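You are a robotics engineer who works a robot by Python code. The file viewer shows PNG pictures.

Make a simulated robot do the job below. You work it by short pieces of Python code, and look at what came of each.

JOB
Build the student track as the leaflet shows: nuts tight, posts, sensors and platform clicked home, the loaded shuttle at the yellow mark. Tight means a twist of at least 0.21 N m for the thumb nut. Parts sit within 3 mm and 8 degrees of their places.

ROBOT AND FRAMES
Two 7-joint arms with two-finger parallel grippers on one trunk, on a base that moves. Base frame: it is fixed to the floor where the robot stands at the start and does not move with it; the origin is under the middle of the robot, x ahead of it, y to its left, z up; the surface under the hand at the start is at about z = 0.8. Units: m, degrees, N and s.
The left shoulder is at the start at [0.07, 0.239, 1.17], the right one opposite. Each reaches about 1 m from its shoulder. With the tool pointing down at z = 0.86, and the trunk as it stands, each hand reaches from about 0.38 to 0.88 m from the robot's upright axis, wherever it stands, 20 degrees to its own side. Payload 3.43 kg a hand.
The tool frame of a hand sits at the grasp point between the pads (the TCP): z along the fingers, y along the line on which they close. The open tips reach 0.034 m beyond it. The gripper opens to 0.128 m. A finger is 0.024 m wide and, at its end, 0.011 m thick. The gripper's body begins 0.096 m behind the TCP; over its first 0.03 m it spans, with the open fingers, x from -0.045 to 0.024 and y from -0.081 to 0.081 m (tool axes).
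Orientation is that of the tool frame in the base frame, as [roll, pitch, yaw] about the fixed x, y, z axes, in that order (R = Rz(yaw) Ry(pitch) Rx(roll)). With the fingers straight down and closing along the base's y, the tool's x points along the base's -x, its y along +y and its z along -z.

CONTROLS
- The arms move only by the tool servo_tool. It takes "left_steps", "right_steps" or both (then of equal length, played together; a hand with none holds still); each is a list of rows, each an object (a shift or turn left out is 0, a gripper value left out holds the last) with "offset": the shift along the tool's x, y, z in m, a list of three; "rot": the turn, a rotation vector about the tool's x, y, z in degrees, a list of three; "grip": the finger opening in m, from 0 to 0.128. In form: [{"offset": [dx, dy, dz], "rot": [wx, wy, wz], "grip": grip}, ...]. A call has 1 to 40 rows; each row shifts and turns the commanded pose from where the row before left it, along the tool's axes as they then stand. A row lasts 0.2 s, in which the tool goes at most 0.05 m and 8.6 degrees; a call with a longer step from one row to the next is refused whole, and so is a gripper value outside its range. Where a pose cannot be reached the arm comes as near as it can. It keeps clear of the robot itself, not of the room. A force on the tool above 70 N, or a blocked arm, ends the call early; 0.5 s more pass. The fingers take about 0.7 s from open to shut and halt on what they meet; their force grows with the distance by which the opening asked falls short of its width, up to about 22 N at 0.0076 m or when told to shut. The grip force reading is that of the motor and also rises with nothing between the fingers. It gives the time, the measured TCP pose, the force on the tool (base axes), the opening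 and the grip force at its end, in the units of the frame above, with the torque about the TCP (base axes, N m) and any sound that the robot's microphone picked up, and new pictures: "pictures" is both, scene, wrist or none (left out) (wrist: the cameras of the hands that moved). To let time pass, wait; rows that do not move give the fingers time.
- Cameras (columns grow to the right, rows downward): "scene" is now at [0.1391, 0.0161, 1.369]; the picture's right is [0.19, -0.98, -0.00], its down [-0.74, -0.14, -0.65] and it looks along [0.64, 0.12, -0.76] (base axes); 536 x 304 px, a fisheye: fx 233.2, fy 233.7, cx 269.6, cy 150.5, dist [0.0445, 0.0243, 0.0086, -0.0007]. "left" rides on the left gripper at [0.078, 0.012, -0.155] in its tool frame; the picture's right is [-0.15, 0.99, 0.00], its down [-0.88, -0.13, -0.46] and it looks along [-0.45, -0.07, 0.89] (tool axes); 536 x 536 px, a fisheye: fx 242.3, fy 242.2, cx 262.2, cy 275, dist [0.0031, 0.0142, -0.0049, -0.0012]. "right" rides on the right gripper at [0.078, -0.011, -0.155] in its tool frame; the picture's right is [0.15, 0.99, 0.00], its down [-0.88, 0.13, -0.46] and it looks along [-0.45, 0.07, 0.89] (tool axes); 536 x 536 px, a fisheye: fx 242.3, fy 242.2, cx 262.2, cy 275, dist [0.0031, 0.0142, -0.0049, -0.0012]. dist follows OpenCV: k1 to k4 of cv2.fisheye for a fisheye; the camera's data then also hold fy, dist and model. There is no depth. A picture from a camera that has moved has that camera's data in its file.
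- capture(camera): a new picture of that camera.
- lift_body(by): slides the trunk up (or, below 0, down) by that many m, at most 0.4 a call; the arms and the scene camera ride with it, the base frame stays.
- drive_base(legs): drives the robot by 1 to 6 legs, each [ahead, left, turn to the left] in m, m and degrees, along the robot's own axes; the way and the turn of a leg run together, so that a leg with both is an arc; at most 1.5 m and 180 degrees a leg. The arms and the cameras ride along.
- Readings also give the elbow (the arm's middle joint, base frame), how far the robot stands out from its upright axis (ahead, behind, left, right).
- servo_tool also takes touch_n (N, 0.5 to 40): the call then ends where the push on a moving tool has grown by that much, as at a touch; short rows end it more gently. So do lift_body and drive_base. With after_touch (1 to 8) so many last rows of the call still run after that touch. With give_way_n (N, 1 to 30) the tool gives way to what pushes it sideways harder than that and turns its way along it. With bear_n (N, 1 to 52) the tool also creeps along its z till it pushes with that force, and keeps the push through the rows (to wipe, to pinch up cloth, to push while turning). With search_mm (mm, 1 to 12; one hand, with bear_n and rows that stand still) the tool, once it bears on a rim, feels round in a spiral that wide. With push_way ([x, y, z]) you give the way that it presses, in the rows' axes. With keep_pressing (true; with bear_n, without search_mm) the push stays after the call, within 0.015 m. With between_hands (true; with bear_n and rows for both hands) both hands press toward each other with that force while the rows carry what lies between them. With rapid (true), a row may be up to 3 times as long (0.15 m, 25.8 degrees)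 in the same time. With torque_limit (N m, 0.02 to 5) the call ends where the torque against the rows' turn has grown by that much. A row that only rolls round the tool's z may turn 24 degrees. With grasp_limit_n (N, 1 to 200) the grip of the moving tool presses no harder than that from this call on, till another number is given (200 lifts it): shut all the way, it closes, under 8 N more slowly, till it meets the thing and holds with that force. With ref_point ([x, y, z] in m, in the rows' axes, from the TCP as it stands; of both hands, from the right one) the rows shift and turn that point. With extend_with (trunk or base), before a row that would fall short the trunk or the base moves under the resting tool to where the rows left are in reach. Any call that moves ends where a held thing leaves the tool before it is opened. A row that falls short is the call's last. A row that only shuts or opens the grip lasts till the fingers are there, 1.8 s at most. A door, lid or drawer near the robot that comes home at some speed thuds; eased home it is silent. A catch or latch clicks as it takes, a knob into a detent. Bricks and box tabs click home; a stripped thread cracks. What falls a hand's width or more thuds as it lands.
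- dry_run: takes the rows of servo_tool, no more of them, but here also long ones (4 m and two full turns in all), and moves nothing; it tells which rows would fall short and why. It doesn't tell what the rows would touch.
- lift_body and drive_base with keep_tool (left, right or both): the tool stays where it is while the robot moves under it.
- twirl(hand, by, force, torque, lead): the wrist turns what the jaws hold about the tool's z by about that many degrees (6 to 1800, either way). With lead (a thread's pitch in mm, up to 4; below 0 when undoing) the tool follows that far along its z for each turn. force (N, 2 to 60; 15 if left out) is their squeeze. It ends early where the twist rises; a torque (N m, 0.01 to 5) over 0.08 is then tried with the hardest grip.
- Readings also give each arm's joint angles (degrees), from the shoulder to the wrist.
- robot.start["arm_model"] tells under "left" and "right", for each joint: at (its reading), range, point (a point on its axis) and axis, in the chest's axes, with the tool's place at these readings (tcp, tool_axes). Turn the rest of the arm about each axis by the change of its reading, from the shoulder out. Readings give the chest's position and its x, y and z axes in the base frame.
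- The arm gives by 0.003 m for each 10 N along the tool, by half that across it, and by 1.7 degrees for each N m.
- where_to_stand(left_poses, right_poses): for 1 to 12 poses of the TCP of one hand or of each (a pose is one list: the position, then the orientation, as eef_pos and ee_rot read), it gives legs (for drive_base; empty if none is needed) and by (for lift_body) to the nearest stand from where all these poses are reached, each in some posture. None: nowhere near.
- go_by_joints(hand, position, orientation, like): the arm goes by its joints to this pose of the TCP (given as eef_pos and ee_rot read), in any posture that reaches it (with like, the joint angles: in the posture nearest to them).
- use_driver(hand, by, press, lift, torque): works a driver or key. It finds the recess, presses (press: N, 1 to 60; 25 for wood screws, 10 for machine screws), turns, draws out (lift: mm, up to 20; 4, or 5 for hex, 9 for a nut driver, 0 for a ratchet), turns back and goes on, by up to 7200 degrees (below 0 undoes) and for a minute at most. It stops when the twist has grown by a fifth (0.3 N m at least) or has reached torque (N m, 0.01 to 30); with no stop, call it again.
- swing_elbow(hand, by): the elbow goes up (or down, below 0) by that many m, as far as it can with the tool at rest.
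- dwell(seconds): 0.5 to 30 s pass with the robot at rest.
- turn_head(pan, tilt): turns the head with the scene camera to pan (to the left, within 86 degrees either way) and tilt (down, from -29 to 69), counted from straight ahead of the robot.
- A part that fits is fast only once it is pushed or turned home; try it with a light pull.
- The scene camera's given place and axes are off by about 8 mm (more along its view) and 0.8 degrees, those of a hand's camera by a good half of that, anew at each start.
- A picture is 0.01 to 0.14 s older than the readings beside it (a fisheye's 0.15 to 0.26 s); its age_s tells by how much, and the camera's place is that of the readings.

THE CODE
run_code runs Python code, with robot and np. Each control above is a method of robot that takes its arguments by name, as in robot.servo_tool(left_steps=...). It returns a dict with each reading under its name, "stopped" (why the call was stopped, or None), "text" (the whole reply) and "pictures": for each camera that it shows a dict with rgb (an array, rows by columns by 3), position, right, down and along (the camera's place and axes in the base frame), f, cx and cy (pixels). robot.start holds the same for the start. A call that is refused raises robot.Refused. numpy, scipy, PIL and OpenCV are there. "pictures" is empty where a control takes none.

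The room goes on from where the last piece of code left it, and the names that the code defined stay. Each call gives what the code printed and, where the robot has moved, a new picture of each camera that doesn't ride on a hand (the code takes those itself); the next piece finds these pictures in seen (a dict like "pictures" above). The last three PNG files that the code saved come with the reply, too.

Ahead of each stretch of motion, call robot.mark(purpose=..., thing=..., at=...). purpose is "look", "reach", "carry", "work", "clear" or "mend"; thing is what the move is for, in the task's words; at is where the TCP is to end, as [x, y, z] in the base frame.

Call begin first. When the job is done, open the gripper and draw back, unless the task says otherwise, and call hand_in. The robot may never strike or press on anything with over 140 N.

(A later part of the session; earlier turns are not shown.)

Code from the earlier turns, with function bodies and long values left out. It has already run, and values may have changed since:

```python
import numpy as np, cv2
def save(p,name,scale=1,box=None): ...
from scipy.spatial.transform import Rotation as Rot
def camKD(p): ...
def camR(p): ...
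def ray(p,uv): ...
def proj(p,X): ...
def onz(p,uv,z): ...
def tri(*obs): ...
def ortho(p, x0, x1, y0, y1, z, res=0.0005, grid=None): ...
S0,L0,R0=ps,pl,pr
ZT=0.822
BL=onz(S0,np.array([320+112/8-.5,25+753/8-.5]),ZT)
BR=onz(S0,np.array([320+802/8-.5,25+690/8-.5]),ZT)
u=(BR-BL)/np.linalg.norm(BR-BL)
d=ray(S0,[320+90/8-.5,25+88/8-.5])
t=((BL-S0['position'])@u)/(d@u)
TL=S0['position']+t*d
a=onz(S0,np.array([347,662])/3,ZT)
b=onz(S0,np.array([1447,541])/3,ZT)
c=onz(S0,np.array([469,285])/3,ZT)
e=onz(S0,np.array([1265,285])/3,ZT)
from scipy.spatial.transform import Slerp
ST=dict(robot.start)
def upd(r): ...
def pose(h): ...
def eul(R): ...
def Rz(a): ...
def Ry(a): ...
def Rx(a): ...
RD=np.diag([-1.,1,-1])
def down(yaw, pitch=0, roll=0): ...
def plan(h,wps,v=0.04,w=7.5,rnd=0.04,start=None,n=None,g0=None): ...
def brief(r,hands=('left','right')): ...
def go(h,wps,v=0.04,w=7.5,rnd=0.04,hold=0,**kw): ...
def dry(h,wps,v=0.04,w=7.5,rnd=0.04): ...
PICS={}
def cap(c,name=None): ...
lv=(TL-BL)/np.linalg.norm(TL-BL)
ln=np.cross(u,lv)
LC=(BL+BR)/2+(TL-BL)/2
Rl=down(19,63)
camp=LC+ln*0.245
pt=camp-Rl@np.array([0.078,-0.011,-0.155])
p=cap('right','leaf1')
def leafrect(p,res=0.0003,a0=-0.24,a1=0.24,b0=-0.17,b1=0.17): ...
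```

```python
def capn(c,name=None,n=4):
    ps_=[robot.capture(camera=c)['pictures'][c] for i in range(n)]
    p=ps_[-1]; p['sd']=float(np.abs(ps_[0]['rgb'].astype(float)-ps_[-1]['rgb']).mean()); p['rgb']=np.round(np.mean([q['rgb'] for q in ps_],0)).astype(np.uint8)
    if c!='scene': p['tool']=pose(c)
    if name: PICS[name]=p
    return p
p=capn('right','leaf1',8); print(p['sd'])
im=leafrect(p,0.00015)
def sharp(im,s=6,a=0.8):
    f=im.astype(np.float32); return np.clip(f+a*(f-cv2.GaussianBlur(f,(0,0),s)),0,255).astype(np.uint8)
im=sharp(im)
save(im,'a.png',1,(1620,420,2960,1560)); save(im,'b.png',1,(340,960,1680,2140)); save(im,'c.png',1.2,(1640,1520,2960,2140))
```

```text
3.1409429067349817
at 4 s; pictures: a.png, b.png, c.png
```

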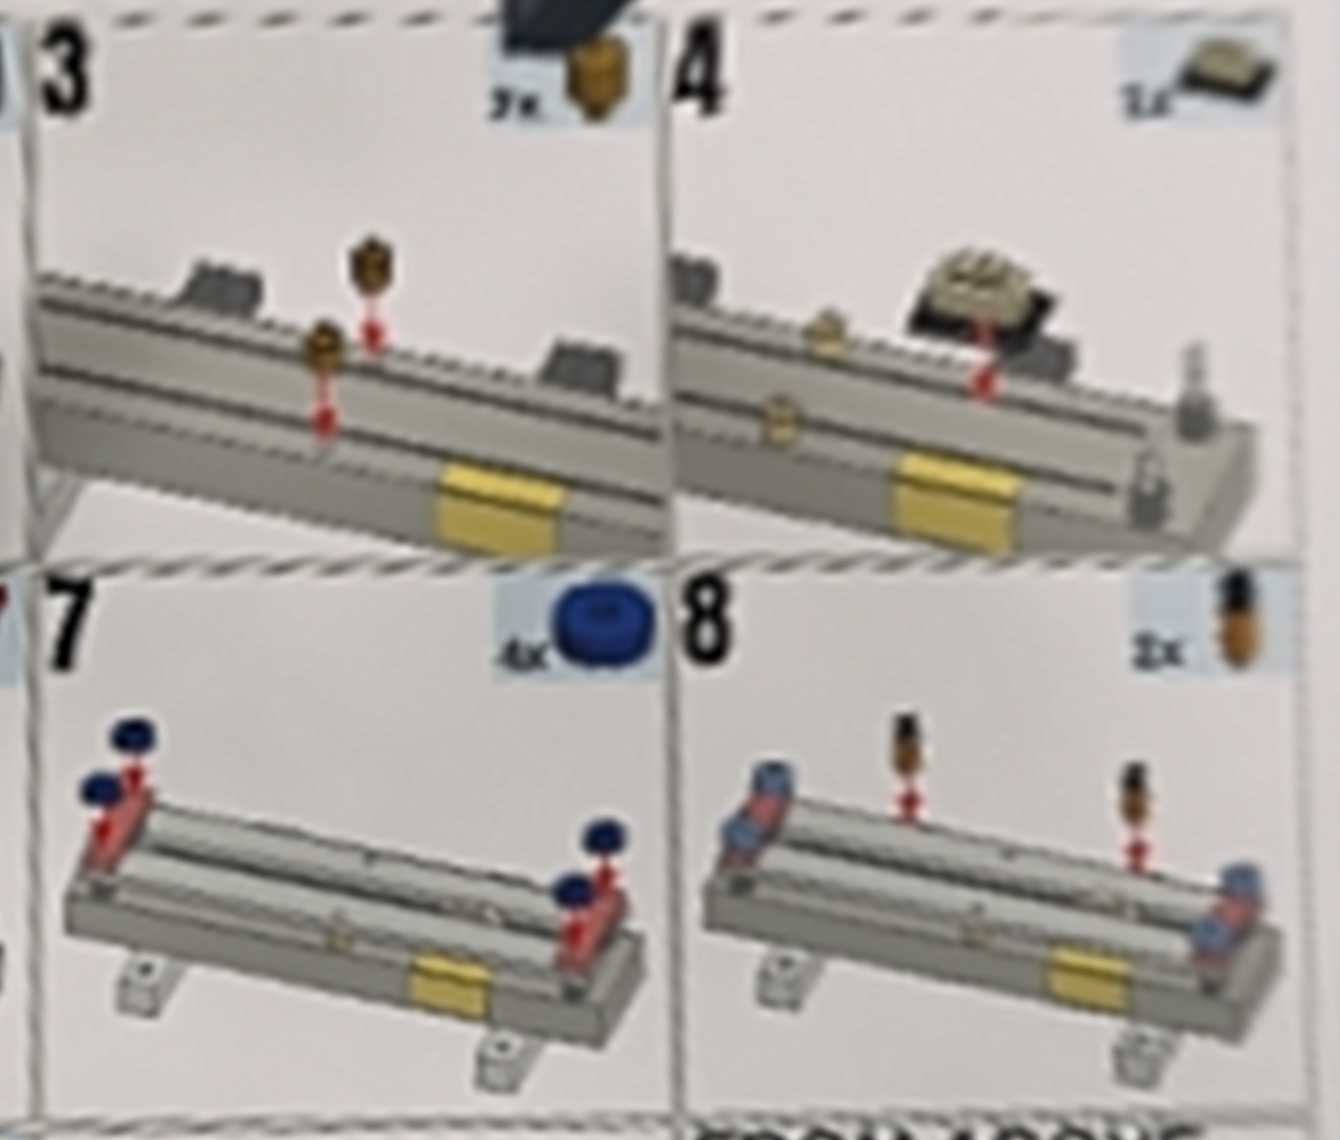

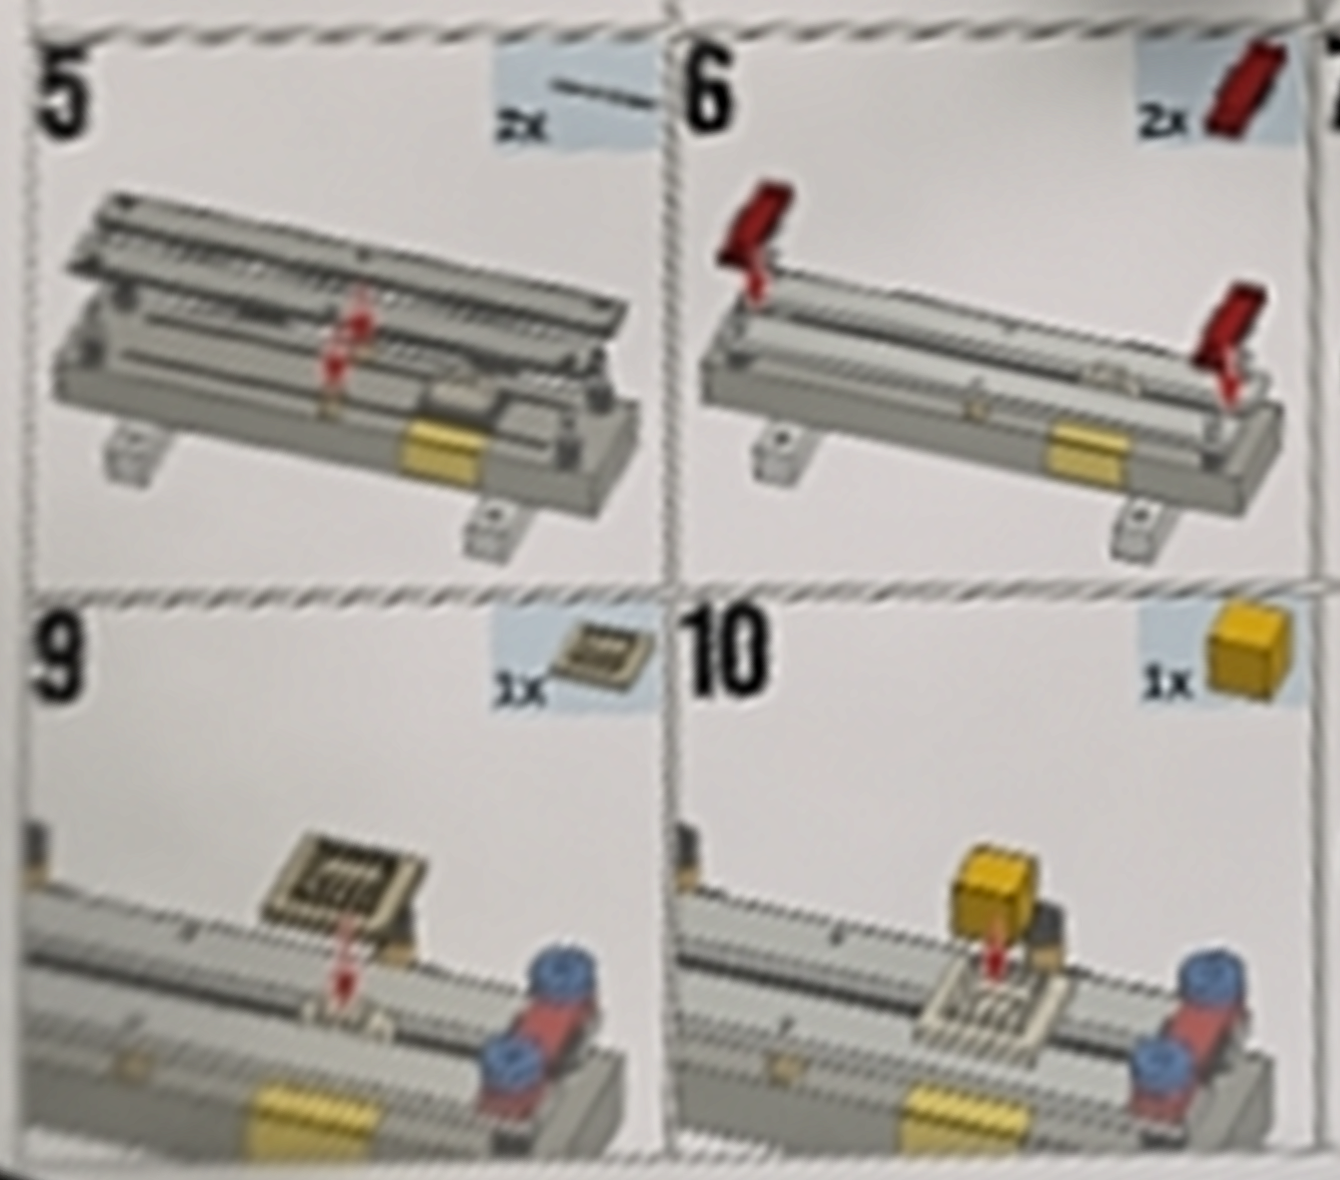

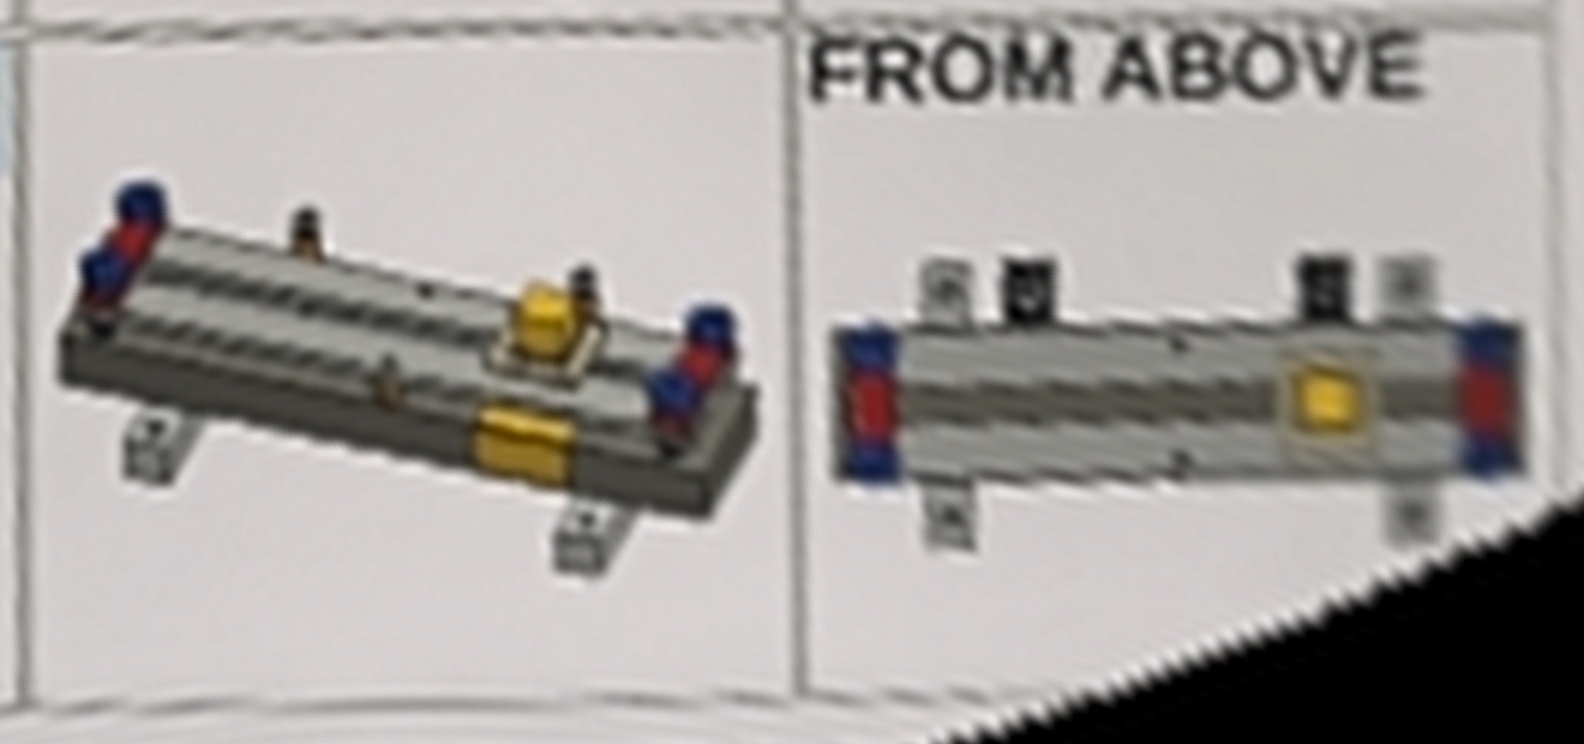

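```python
def go2(lw,rw,v=0.04,w=7.5,rnd=0.04,**kw):
    n=max(len(plan('left',lw,v,w,rnd)),len(plan('right',rw,v,w,rnd)))
    r=upd(robot.servo_tool(left_steps=plan('left',lw,v,w,rnd,n=n),right_steps=plan('right',rw,v,w,rnd,n=n),**kw)); brief(r); return r
def mount(p):
    t,R=p['tool']; return R.T@(p['position']-t), R.T@camR(p)
for k in('L0','R0','leaf1'): print(k,*mount(PICS[k]),sep='\n')
def mark(purpose,thing,at): robot.mark(purpose=purpose,thing=thing,at=[round(float(a),4) for a in at])
print(onz(S0,np.array([[732,385],[775,383],[805,386],[867,347]])/3,0.85))
S1=capn('scene','S1',6)
dry('left',[((0.63,0.19,0.99),down(16.4)),((0.64,-0.23,0.95),down(16.4)),((0.58,-0.25,0.88),down(16.4))])
mark('reach','spacer',(0.63,0.19,0.99))
go2([((0.63,0.19,0.99),down(16.4),0.07)],[((0.71,-0.43,1.03),down(5),0.07)])
L1=capn('left','L1'); R1=capn('right','R1'); save(L1,'l.png',2); save(R1,'r.png',2)
```

```text
L0
[ 0.0764  0.0118 -0.1548]
[[-0.146  -0.8806 -0.4508]
 [ 0.9893 -0.1299 -0.0667]
 [ 0.0002 -0.4557  0.8902]]
R0
[ 0.0776 -0.0095 -0.1555]
[[ 0.1454 -0.88   -0.4521]
 [ 0.9894  0.1296  0.066 ]
 [ 0.0005 -0.4569  0.8895]]
leaf1
[ 0.0778 -0.0122 -0.1557]
[[ 0.1448 -0.8797 -0.4529]
 [ 0.9895  0.1284  0.067 ]
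 [-0.0008 -0.4579  0.889 ]]
[[0.6574 0.1981 0.85  ]
 [0.6687 0.1532 0.85  ]
 [0.67   0.1206 0.85  ]
 [0.7461 0.0635 0.85  ]]
20 every row is in reach
t 7.7 stopped: None {"left joints allow a turn about the tool's z of": [60.0, -280.0], "right joints allow a turn about the tool's z of": [330.0, 0.0]}
  left [0.6281, 0.1883, 0.9898] [179.7, -0.1, -163.8] F [0.3, 0.1, -0.3] T [0.01, 0.02, -0.02] g 0.07 0.0 q [98.7, 36.3, -93.8, 97.2, -83.0, 90.6, -103.1]
  right [0.7104, -0.4327, 1.0276] [179.9, 0.5, -174.8] F [-0.5, 0.3, 0.7] T [0.01, -0.03, 0.01] g 0.0701 0.2 q [96.1, 46.9, -84.8, 69.4, -89.7, 99.7, -162.5]
at 8 s; pictures: scene, l.png, r.png
```

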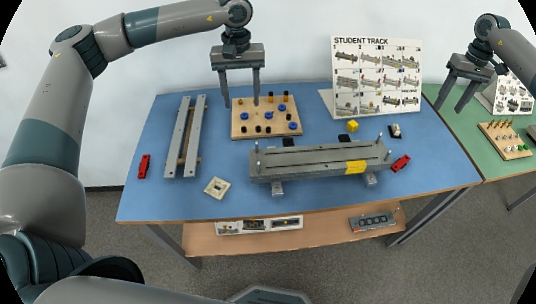

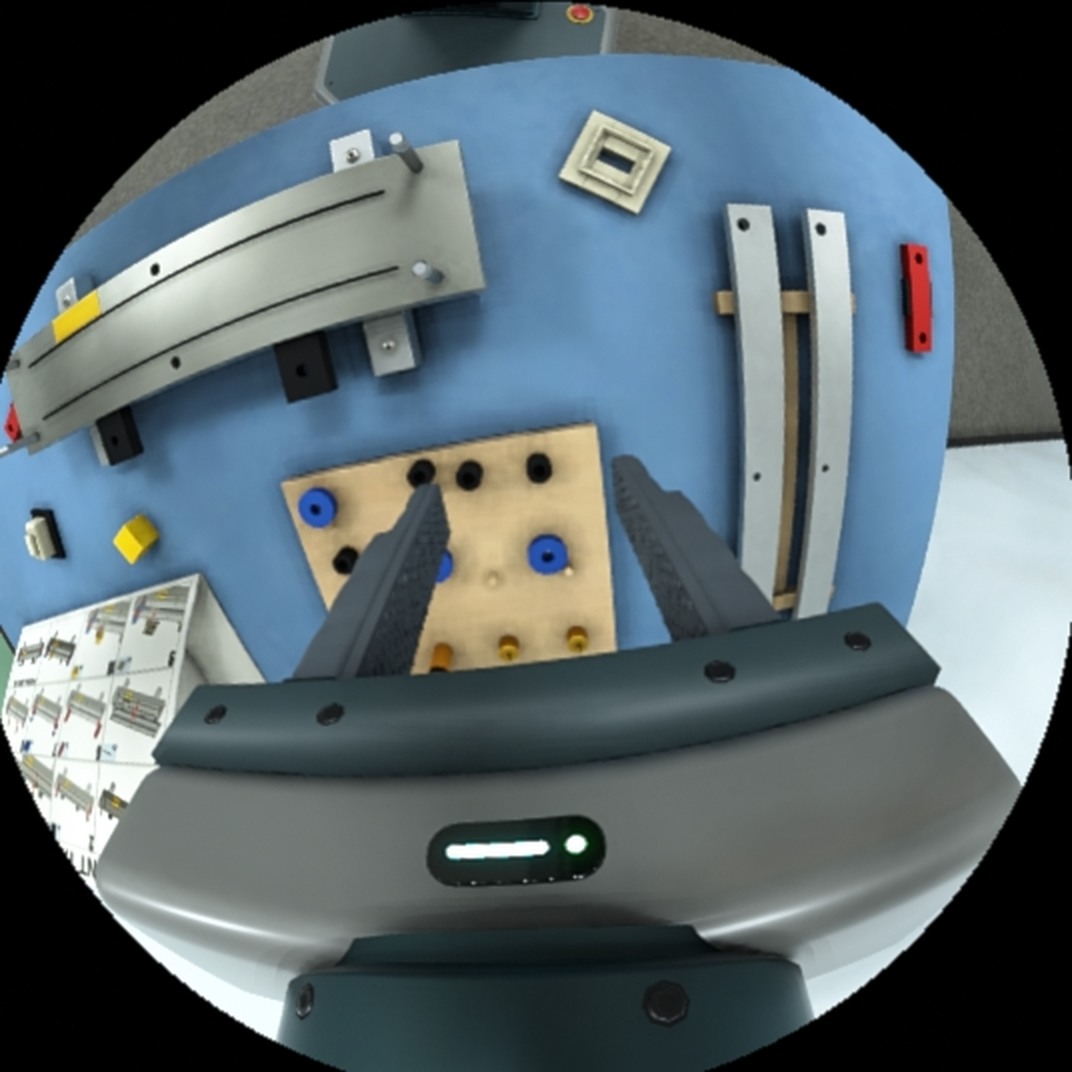

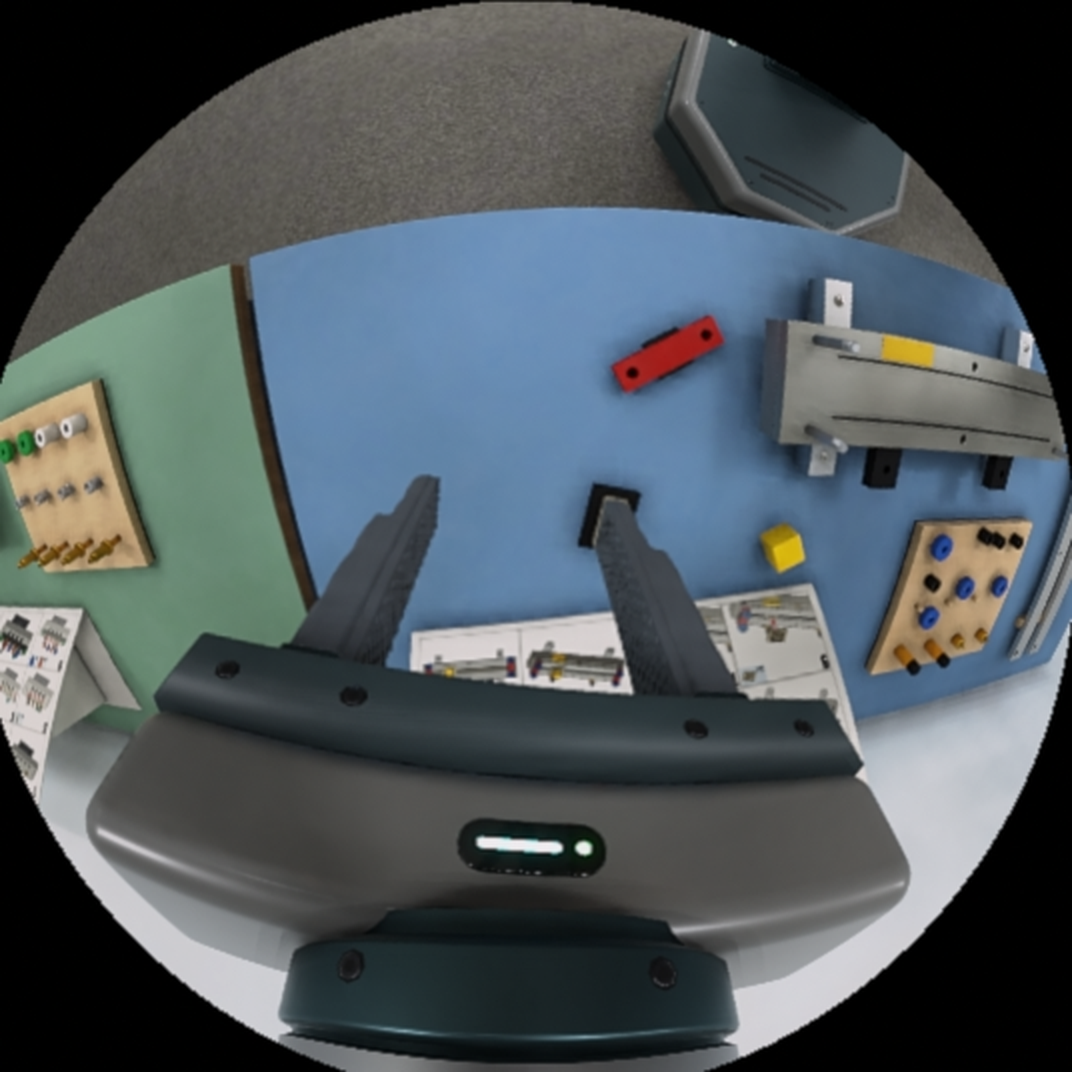

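```python
for k in('L0','L1','R0','leaf1','R1'):
    m=mount(PICS[k]); print(k,m[0],np.degrees(Rot.from_matrix(m[1]).as_rotvec()),PICS[k]['position'])
for i in range(3):
    q=robot.capture(camera='left'); print(q['text'],q['pictures']['left']['position'],q['pictures']['left']['along'])
def zoom(p,box,s=6,name=None,step=10,pts=None,gamma=1.0):
    x0,y0,x1,y1=box
    src=p['rgb']
    if gamma!=1: src=(255*(src/255.)**gamma).astype(np.uint8)
    M=np.array([[s,0,-x0*s],[0,s,-y0*s]],float)
    im=cv2.warpAffine(src,M,(int((x1-x0)*s),int((y1-y0)*s)),flags=cv2.INTER_CUBIC)
    for x in range(int(np.ceil(x0/step)*step),int(x1),step):
        c=int((x-x0)*s); cv2.line(im,(c,0),(c,6),(255,0,0),1); cv2.putText(im,str(x),(c-12,18),0,0.38,(255,0,0),1)
    for y in range(int(np.ceil(y0/step)*step),int(y1),step):
        c=int((y-y0)*s); cv2.line(im,(0,c),(6,c),(255,0,0),1); cv2.putText(im,str(y),(8,c+4),0,0.38,(255,0,0),1)
    if pts is not None:
        for a in np.array(pts).reshape(-1,2):
            cv2.circle(im,(int((a[0]-x0)*s*16),int((a[1]-y0)*s*16)),16,(255,0,255),-1,cv2.LINE_AA,4)
    if name: save(im,name)
    return im
zoom(L1,(120,200,340,340),6,'a.png',gamma=0.6); zoom(L1,(130,45,350,210),6,'b.png',gamma=0.8); zoom(L1,(345,90,485,260),7,'c.png')
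```

```text
L0 [ 0.0764  0.0118 -0.1548] [-20.0435 -23.2353  96.3518] [0.4762 0.2663 1.3363]
L1 [ 0.0762  0.0123 -0.1554] [-19.9484 -23.2902  96.3552] [0.552  0.1782 1.1454]
R0 [ 0.0776 -0.0095 -0.1555] [-22.3712 -19.3667  79.9831] [ 0.4147 -0.1856  1.2658]
leaf1 [ 0.0778 -0.0122 -0.1557] [-22.4707 -19.3596  80.0301] [ 0.7336 -0.3381  1.0714]
R1 [ 0.0781 -0.0114 -0.1553] [-22.4165 -19.2156  79.8332] [ 0.6323 -0.4515  1.1822]
taken [0.552  0.1782 1.1454] [ 0.4486  0.0641 -0.8915]
taken [0.552  0.1782 1.1454] [ 0.4486  0.0641 -0.8915]
taken [0.552  0.1782 1.1454] [ 0.4486  0.0641 -0.8915]
at 8 s; pictures: a.png, b.png, c.png
```

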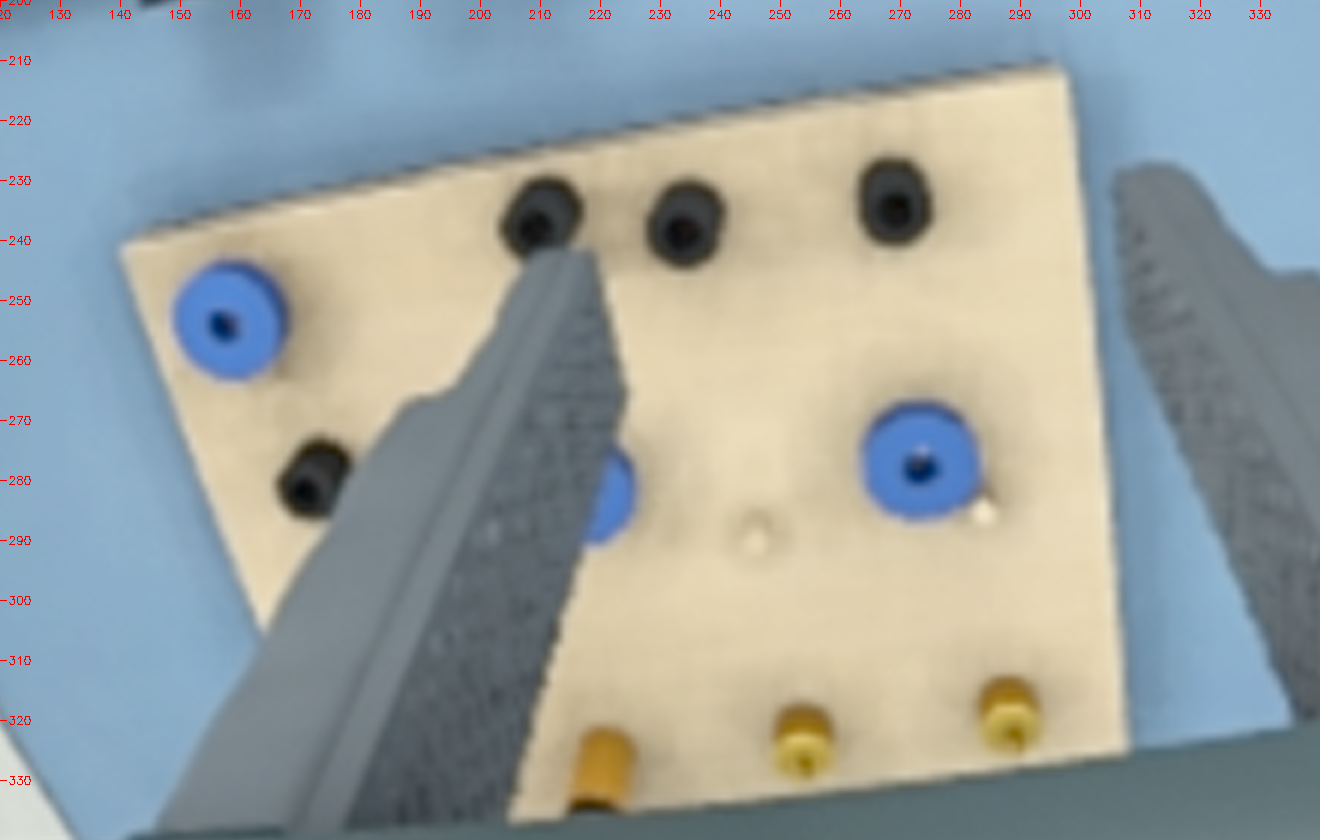

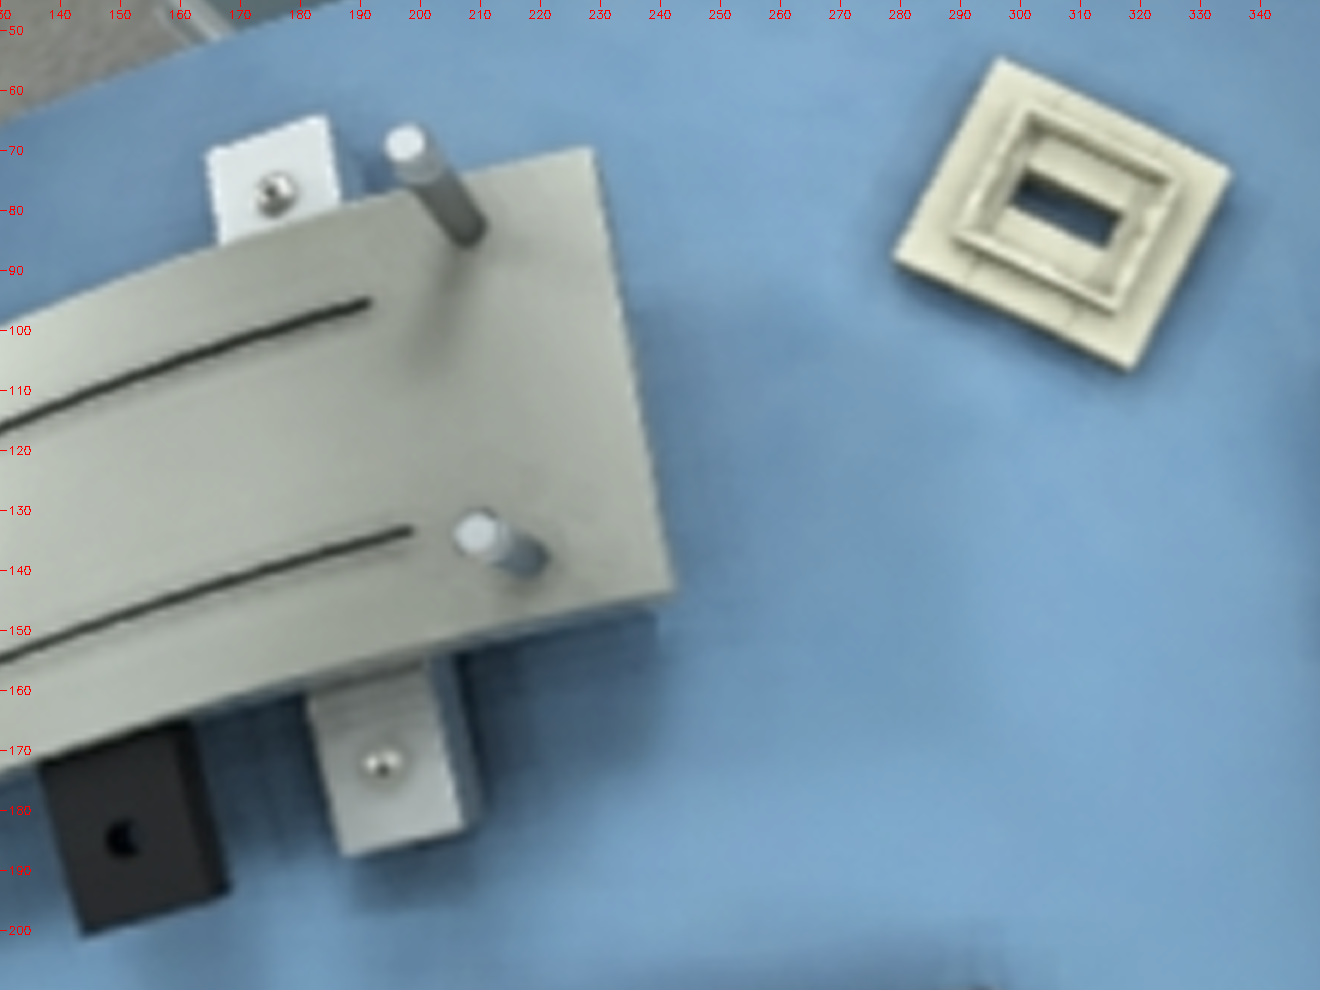

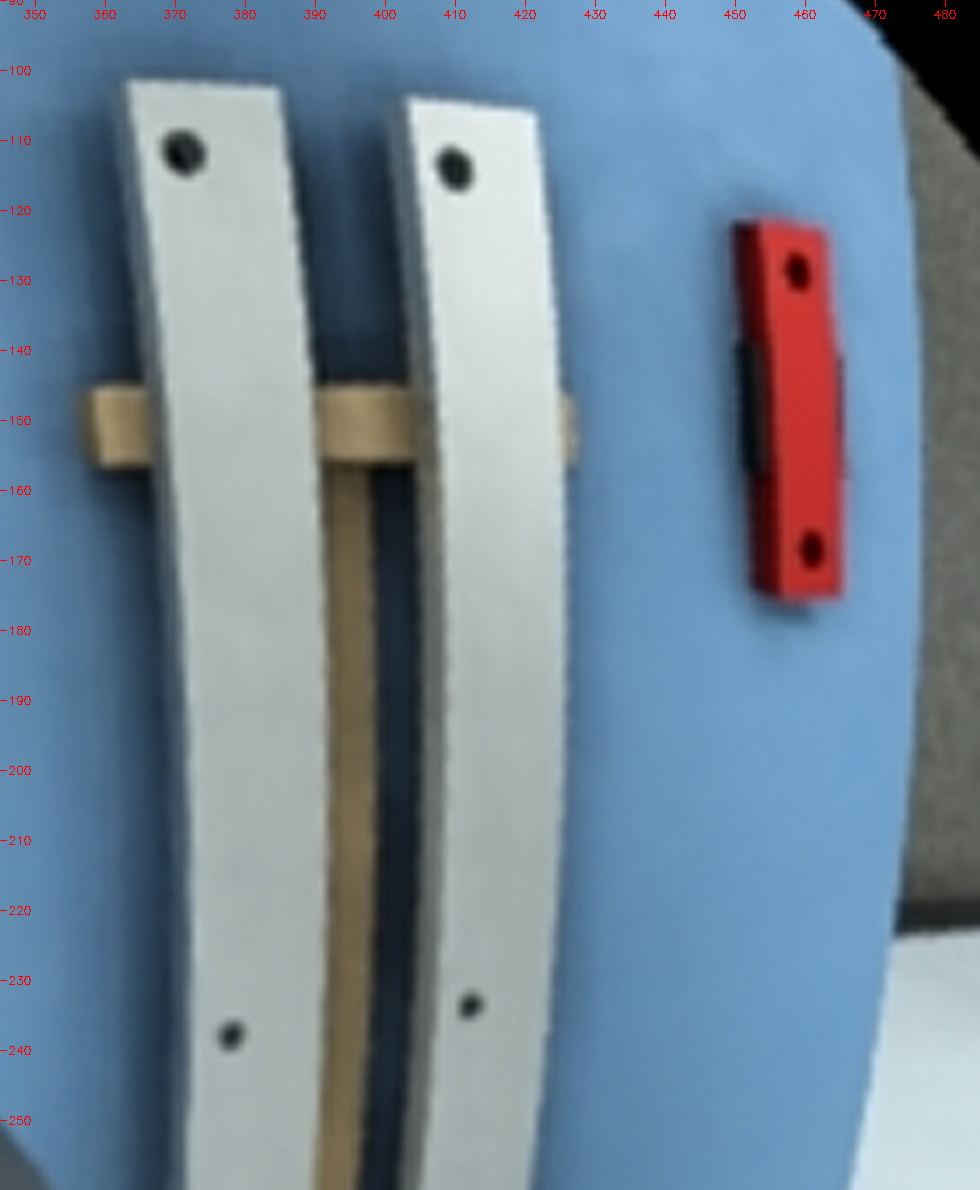

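```python
zoom(L0,(210,110,390,335),5,'a.png',gamma=0.8); zoom(L0,(55,145,225,315),7,'b.png',gamma=0.7); zoom(R1,(295,130,536,345),5.5,'c.png',gamma=0.7)
```

```text
at 8 s; pictures: a.png, b.png, c.png
```

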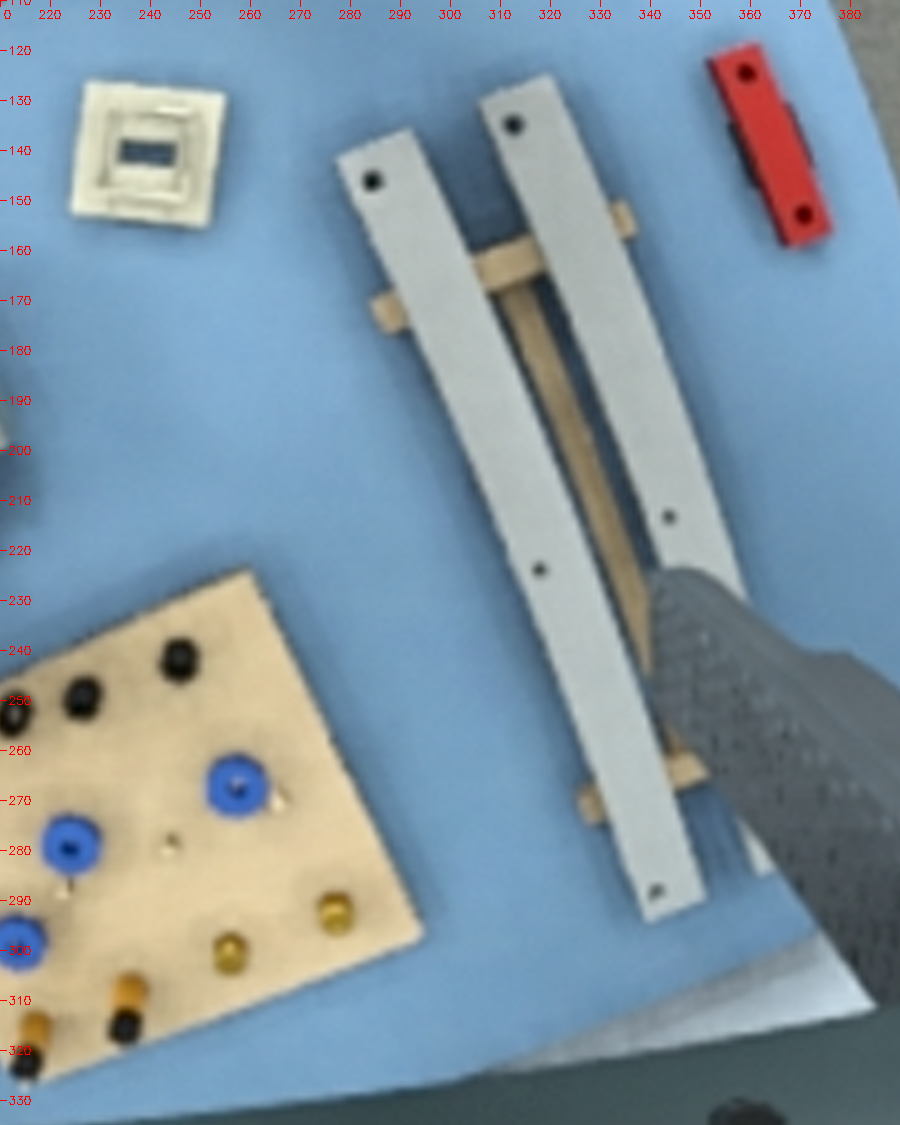

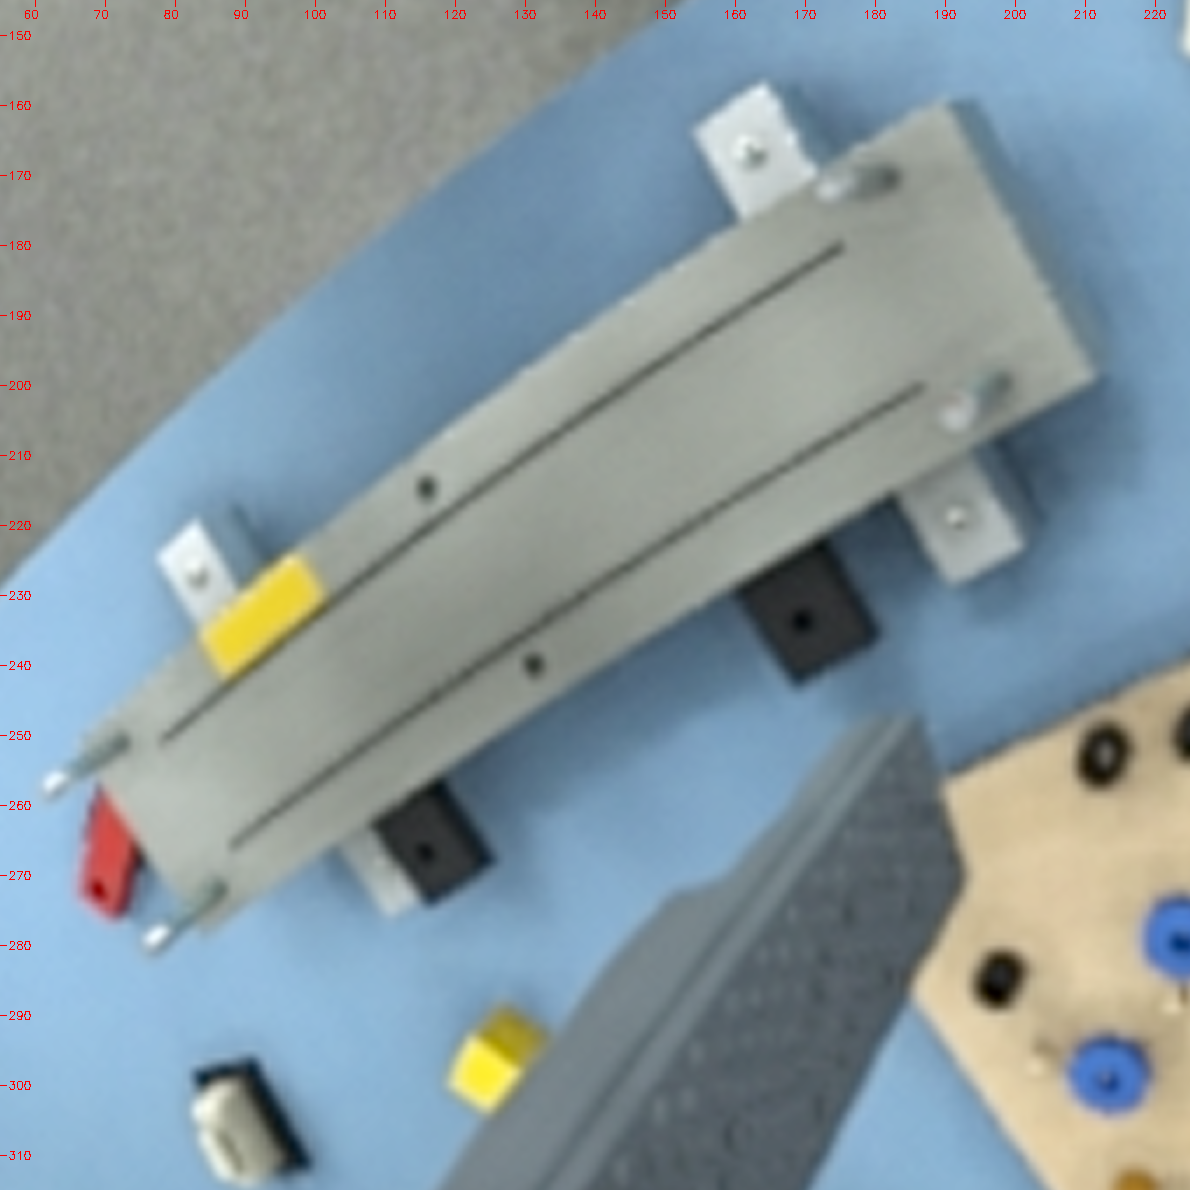

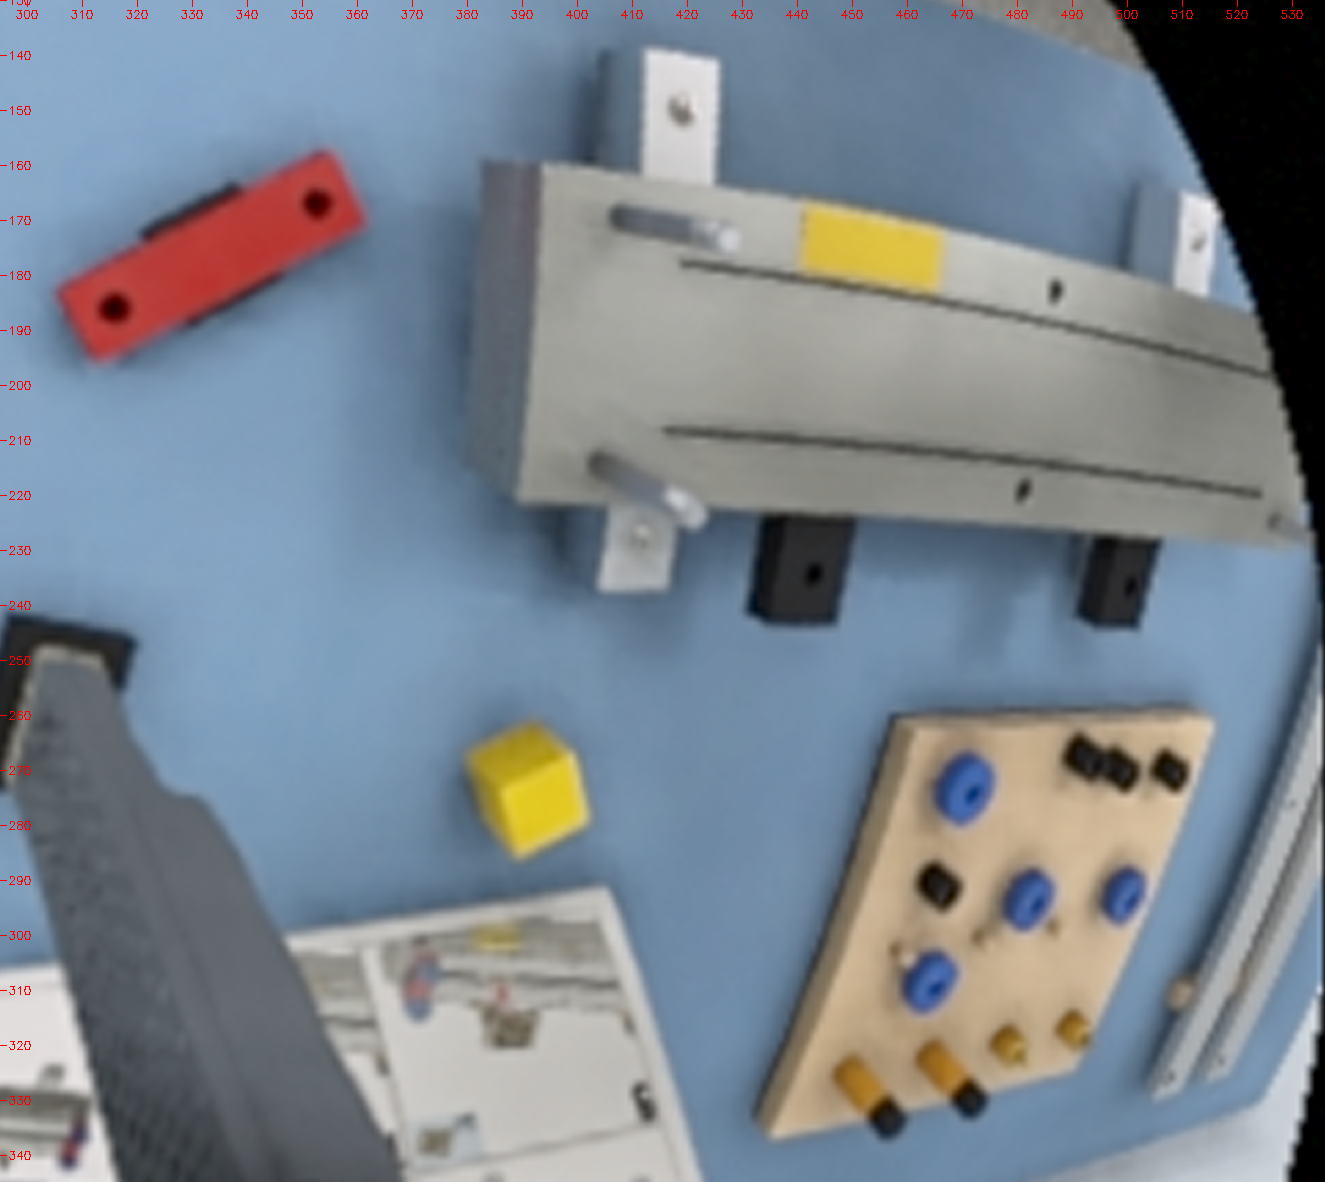

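```python
zoom(R0,(180,190,360,335),7,'a.png',gamma=0.7); zoom(R0,(340,185,510,360),6.5,'b.png',gamma=0.7); zoom(S1,(130,80,420,210),5.5,'c.png',gamma=0.8)
```

```text
at 8 s; pictures: a.png, b.png, c.png
```

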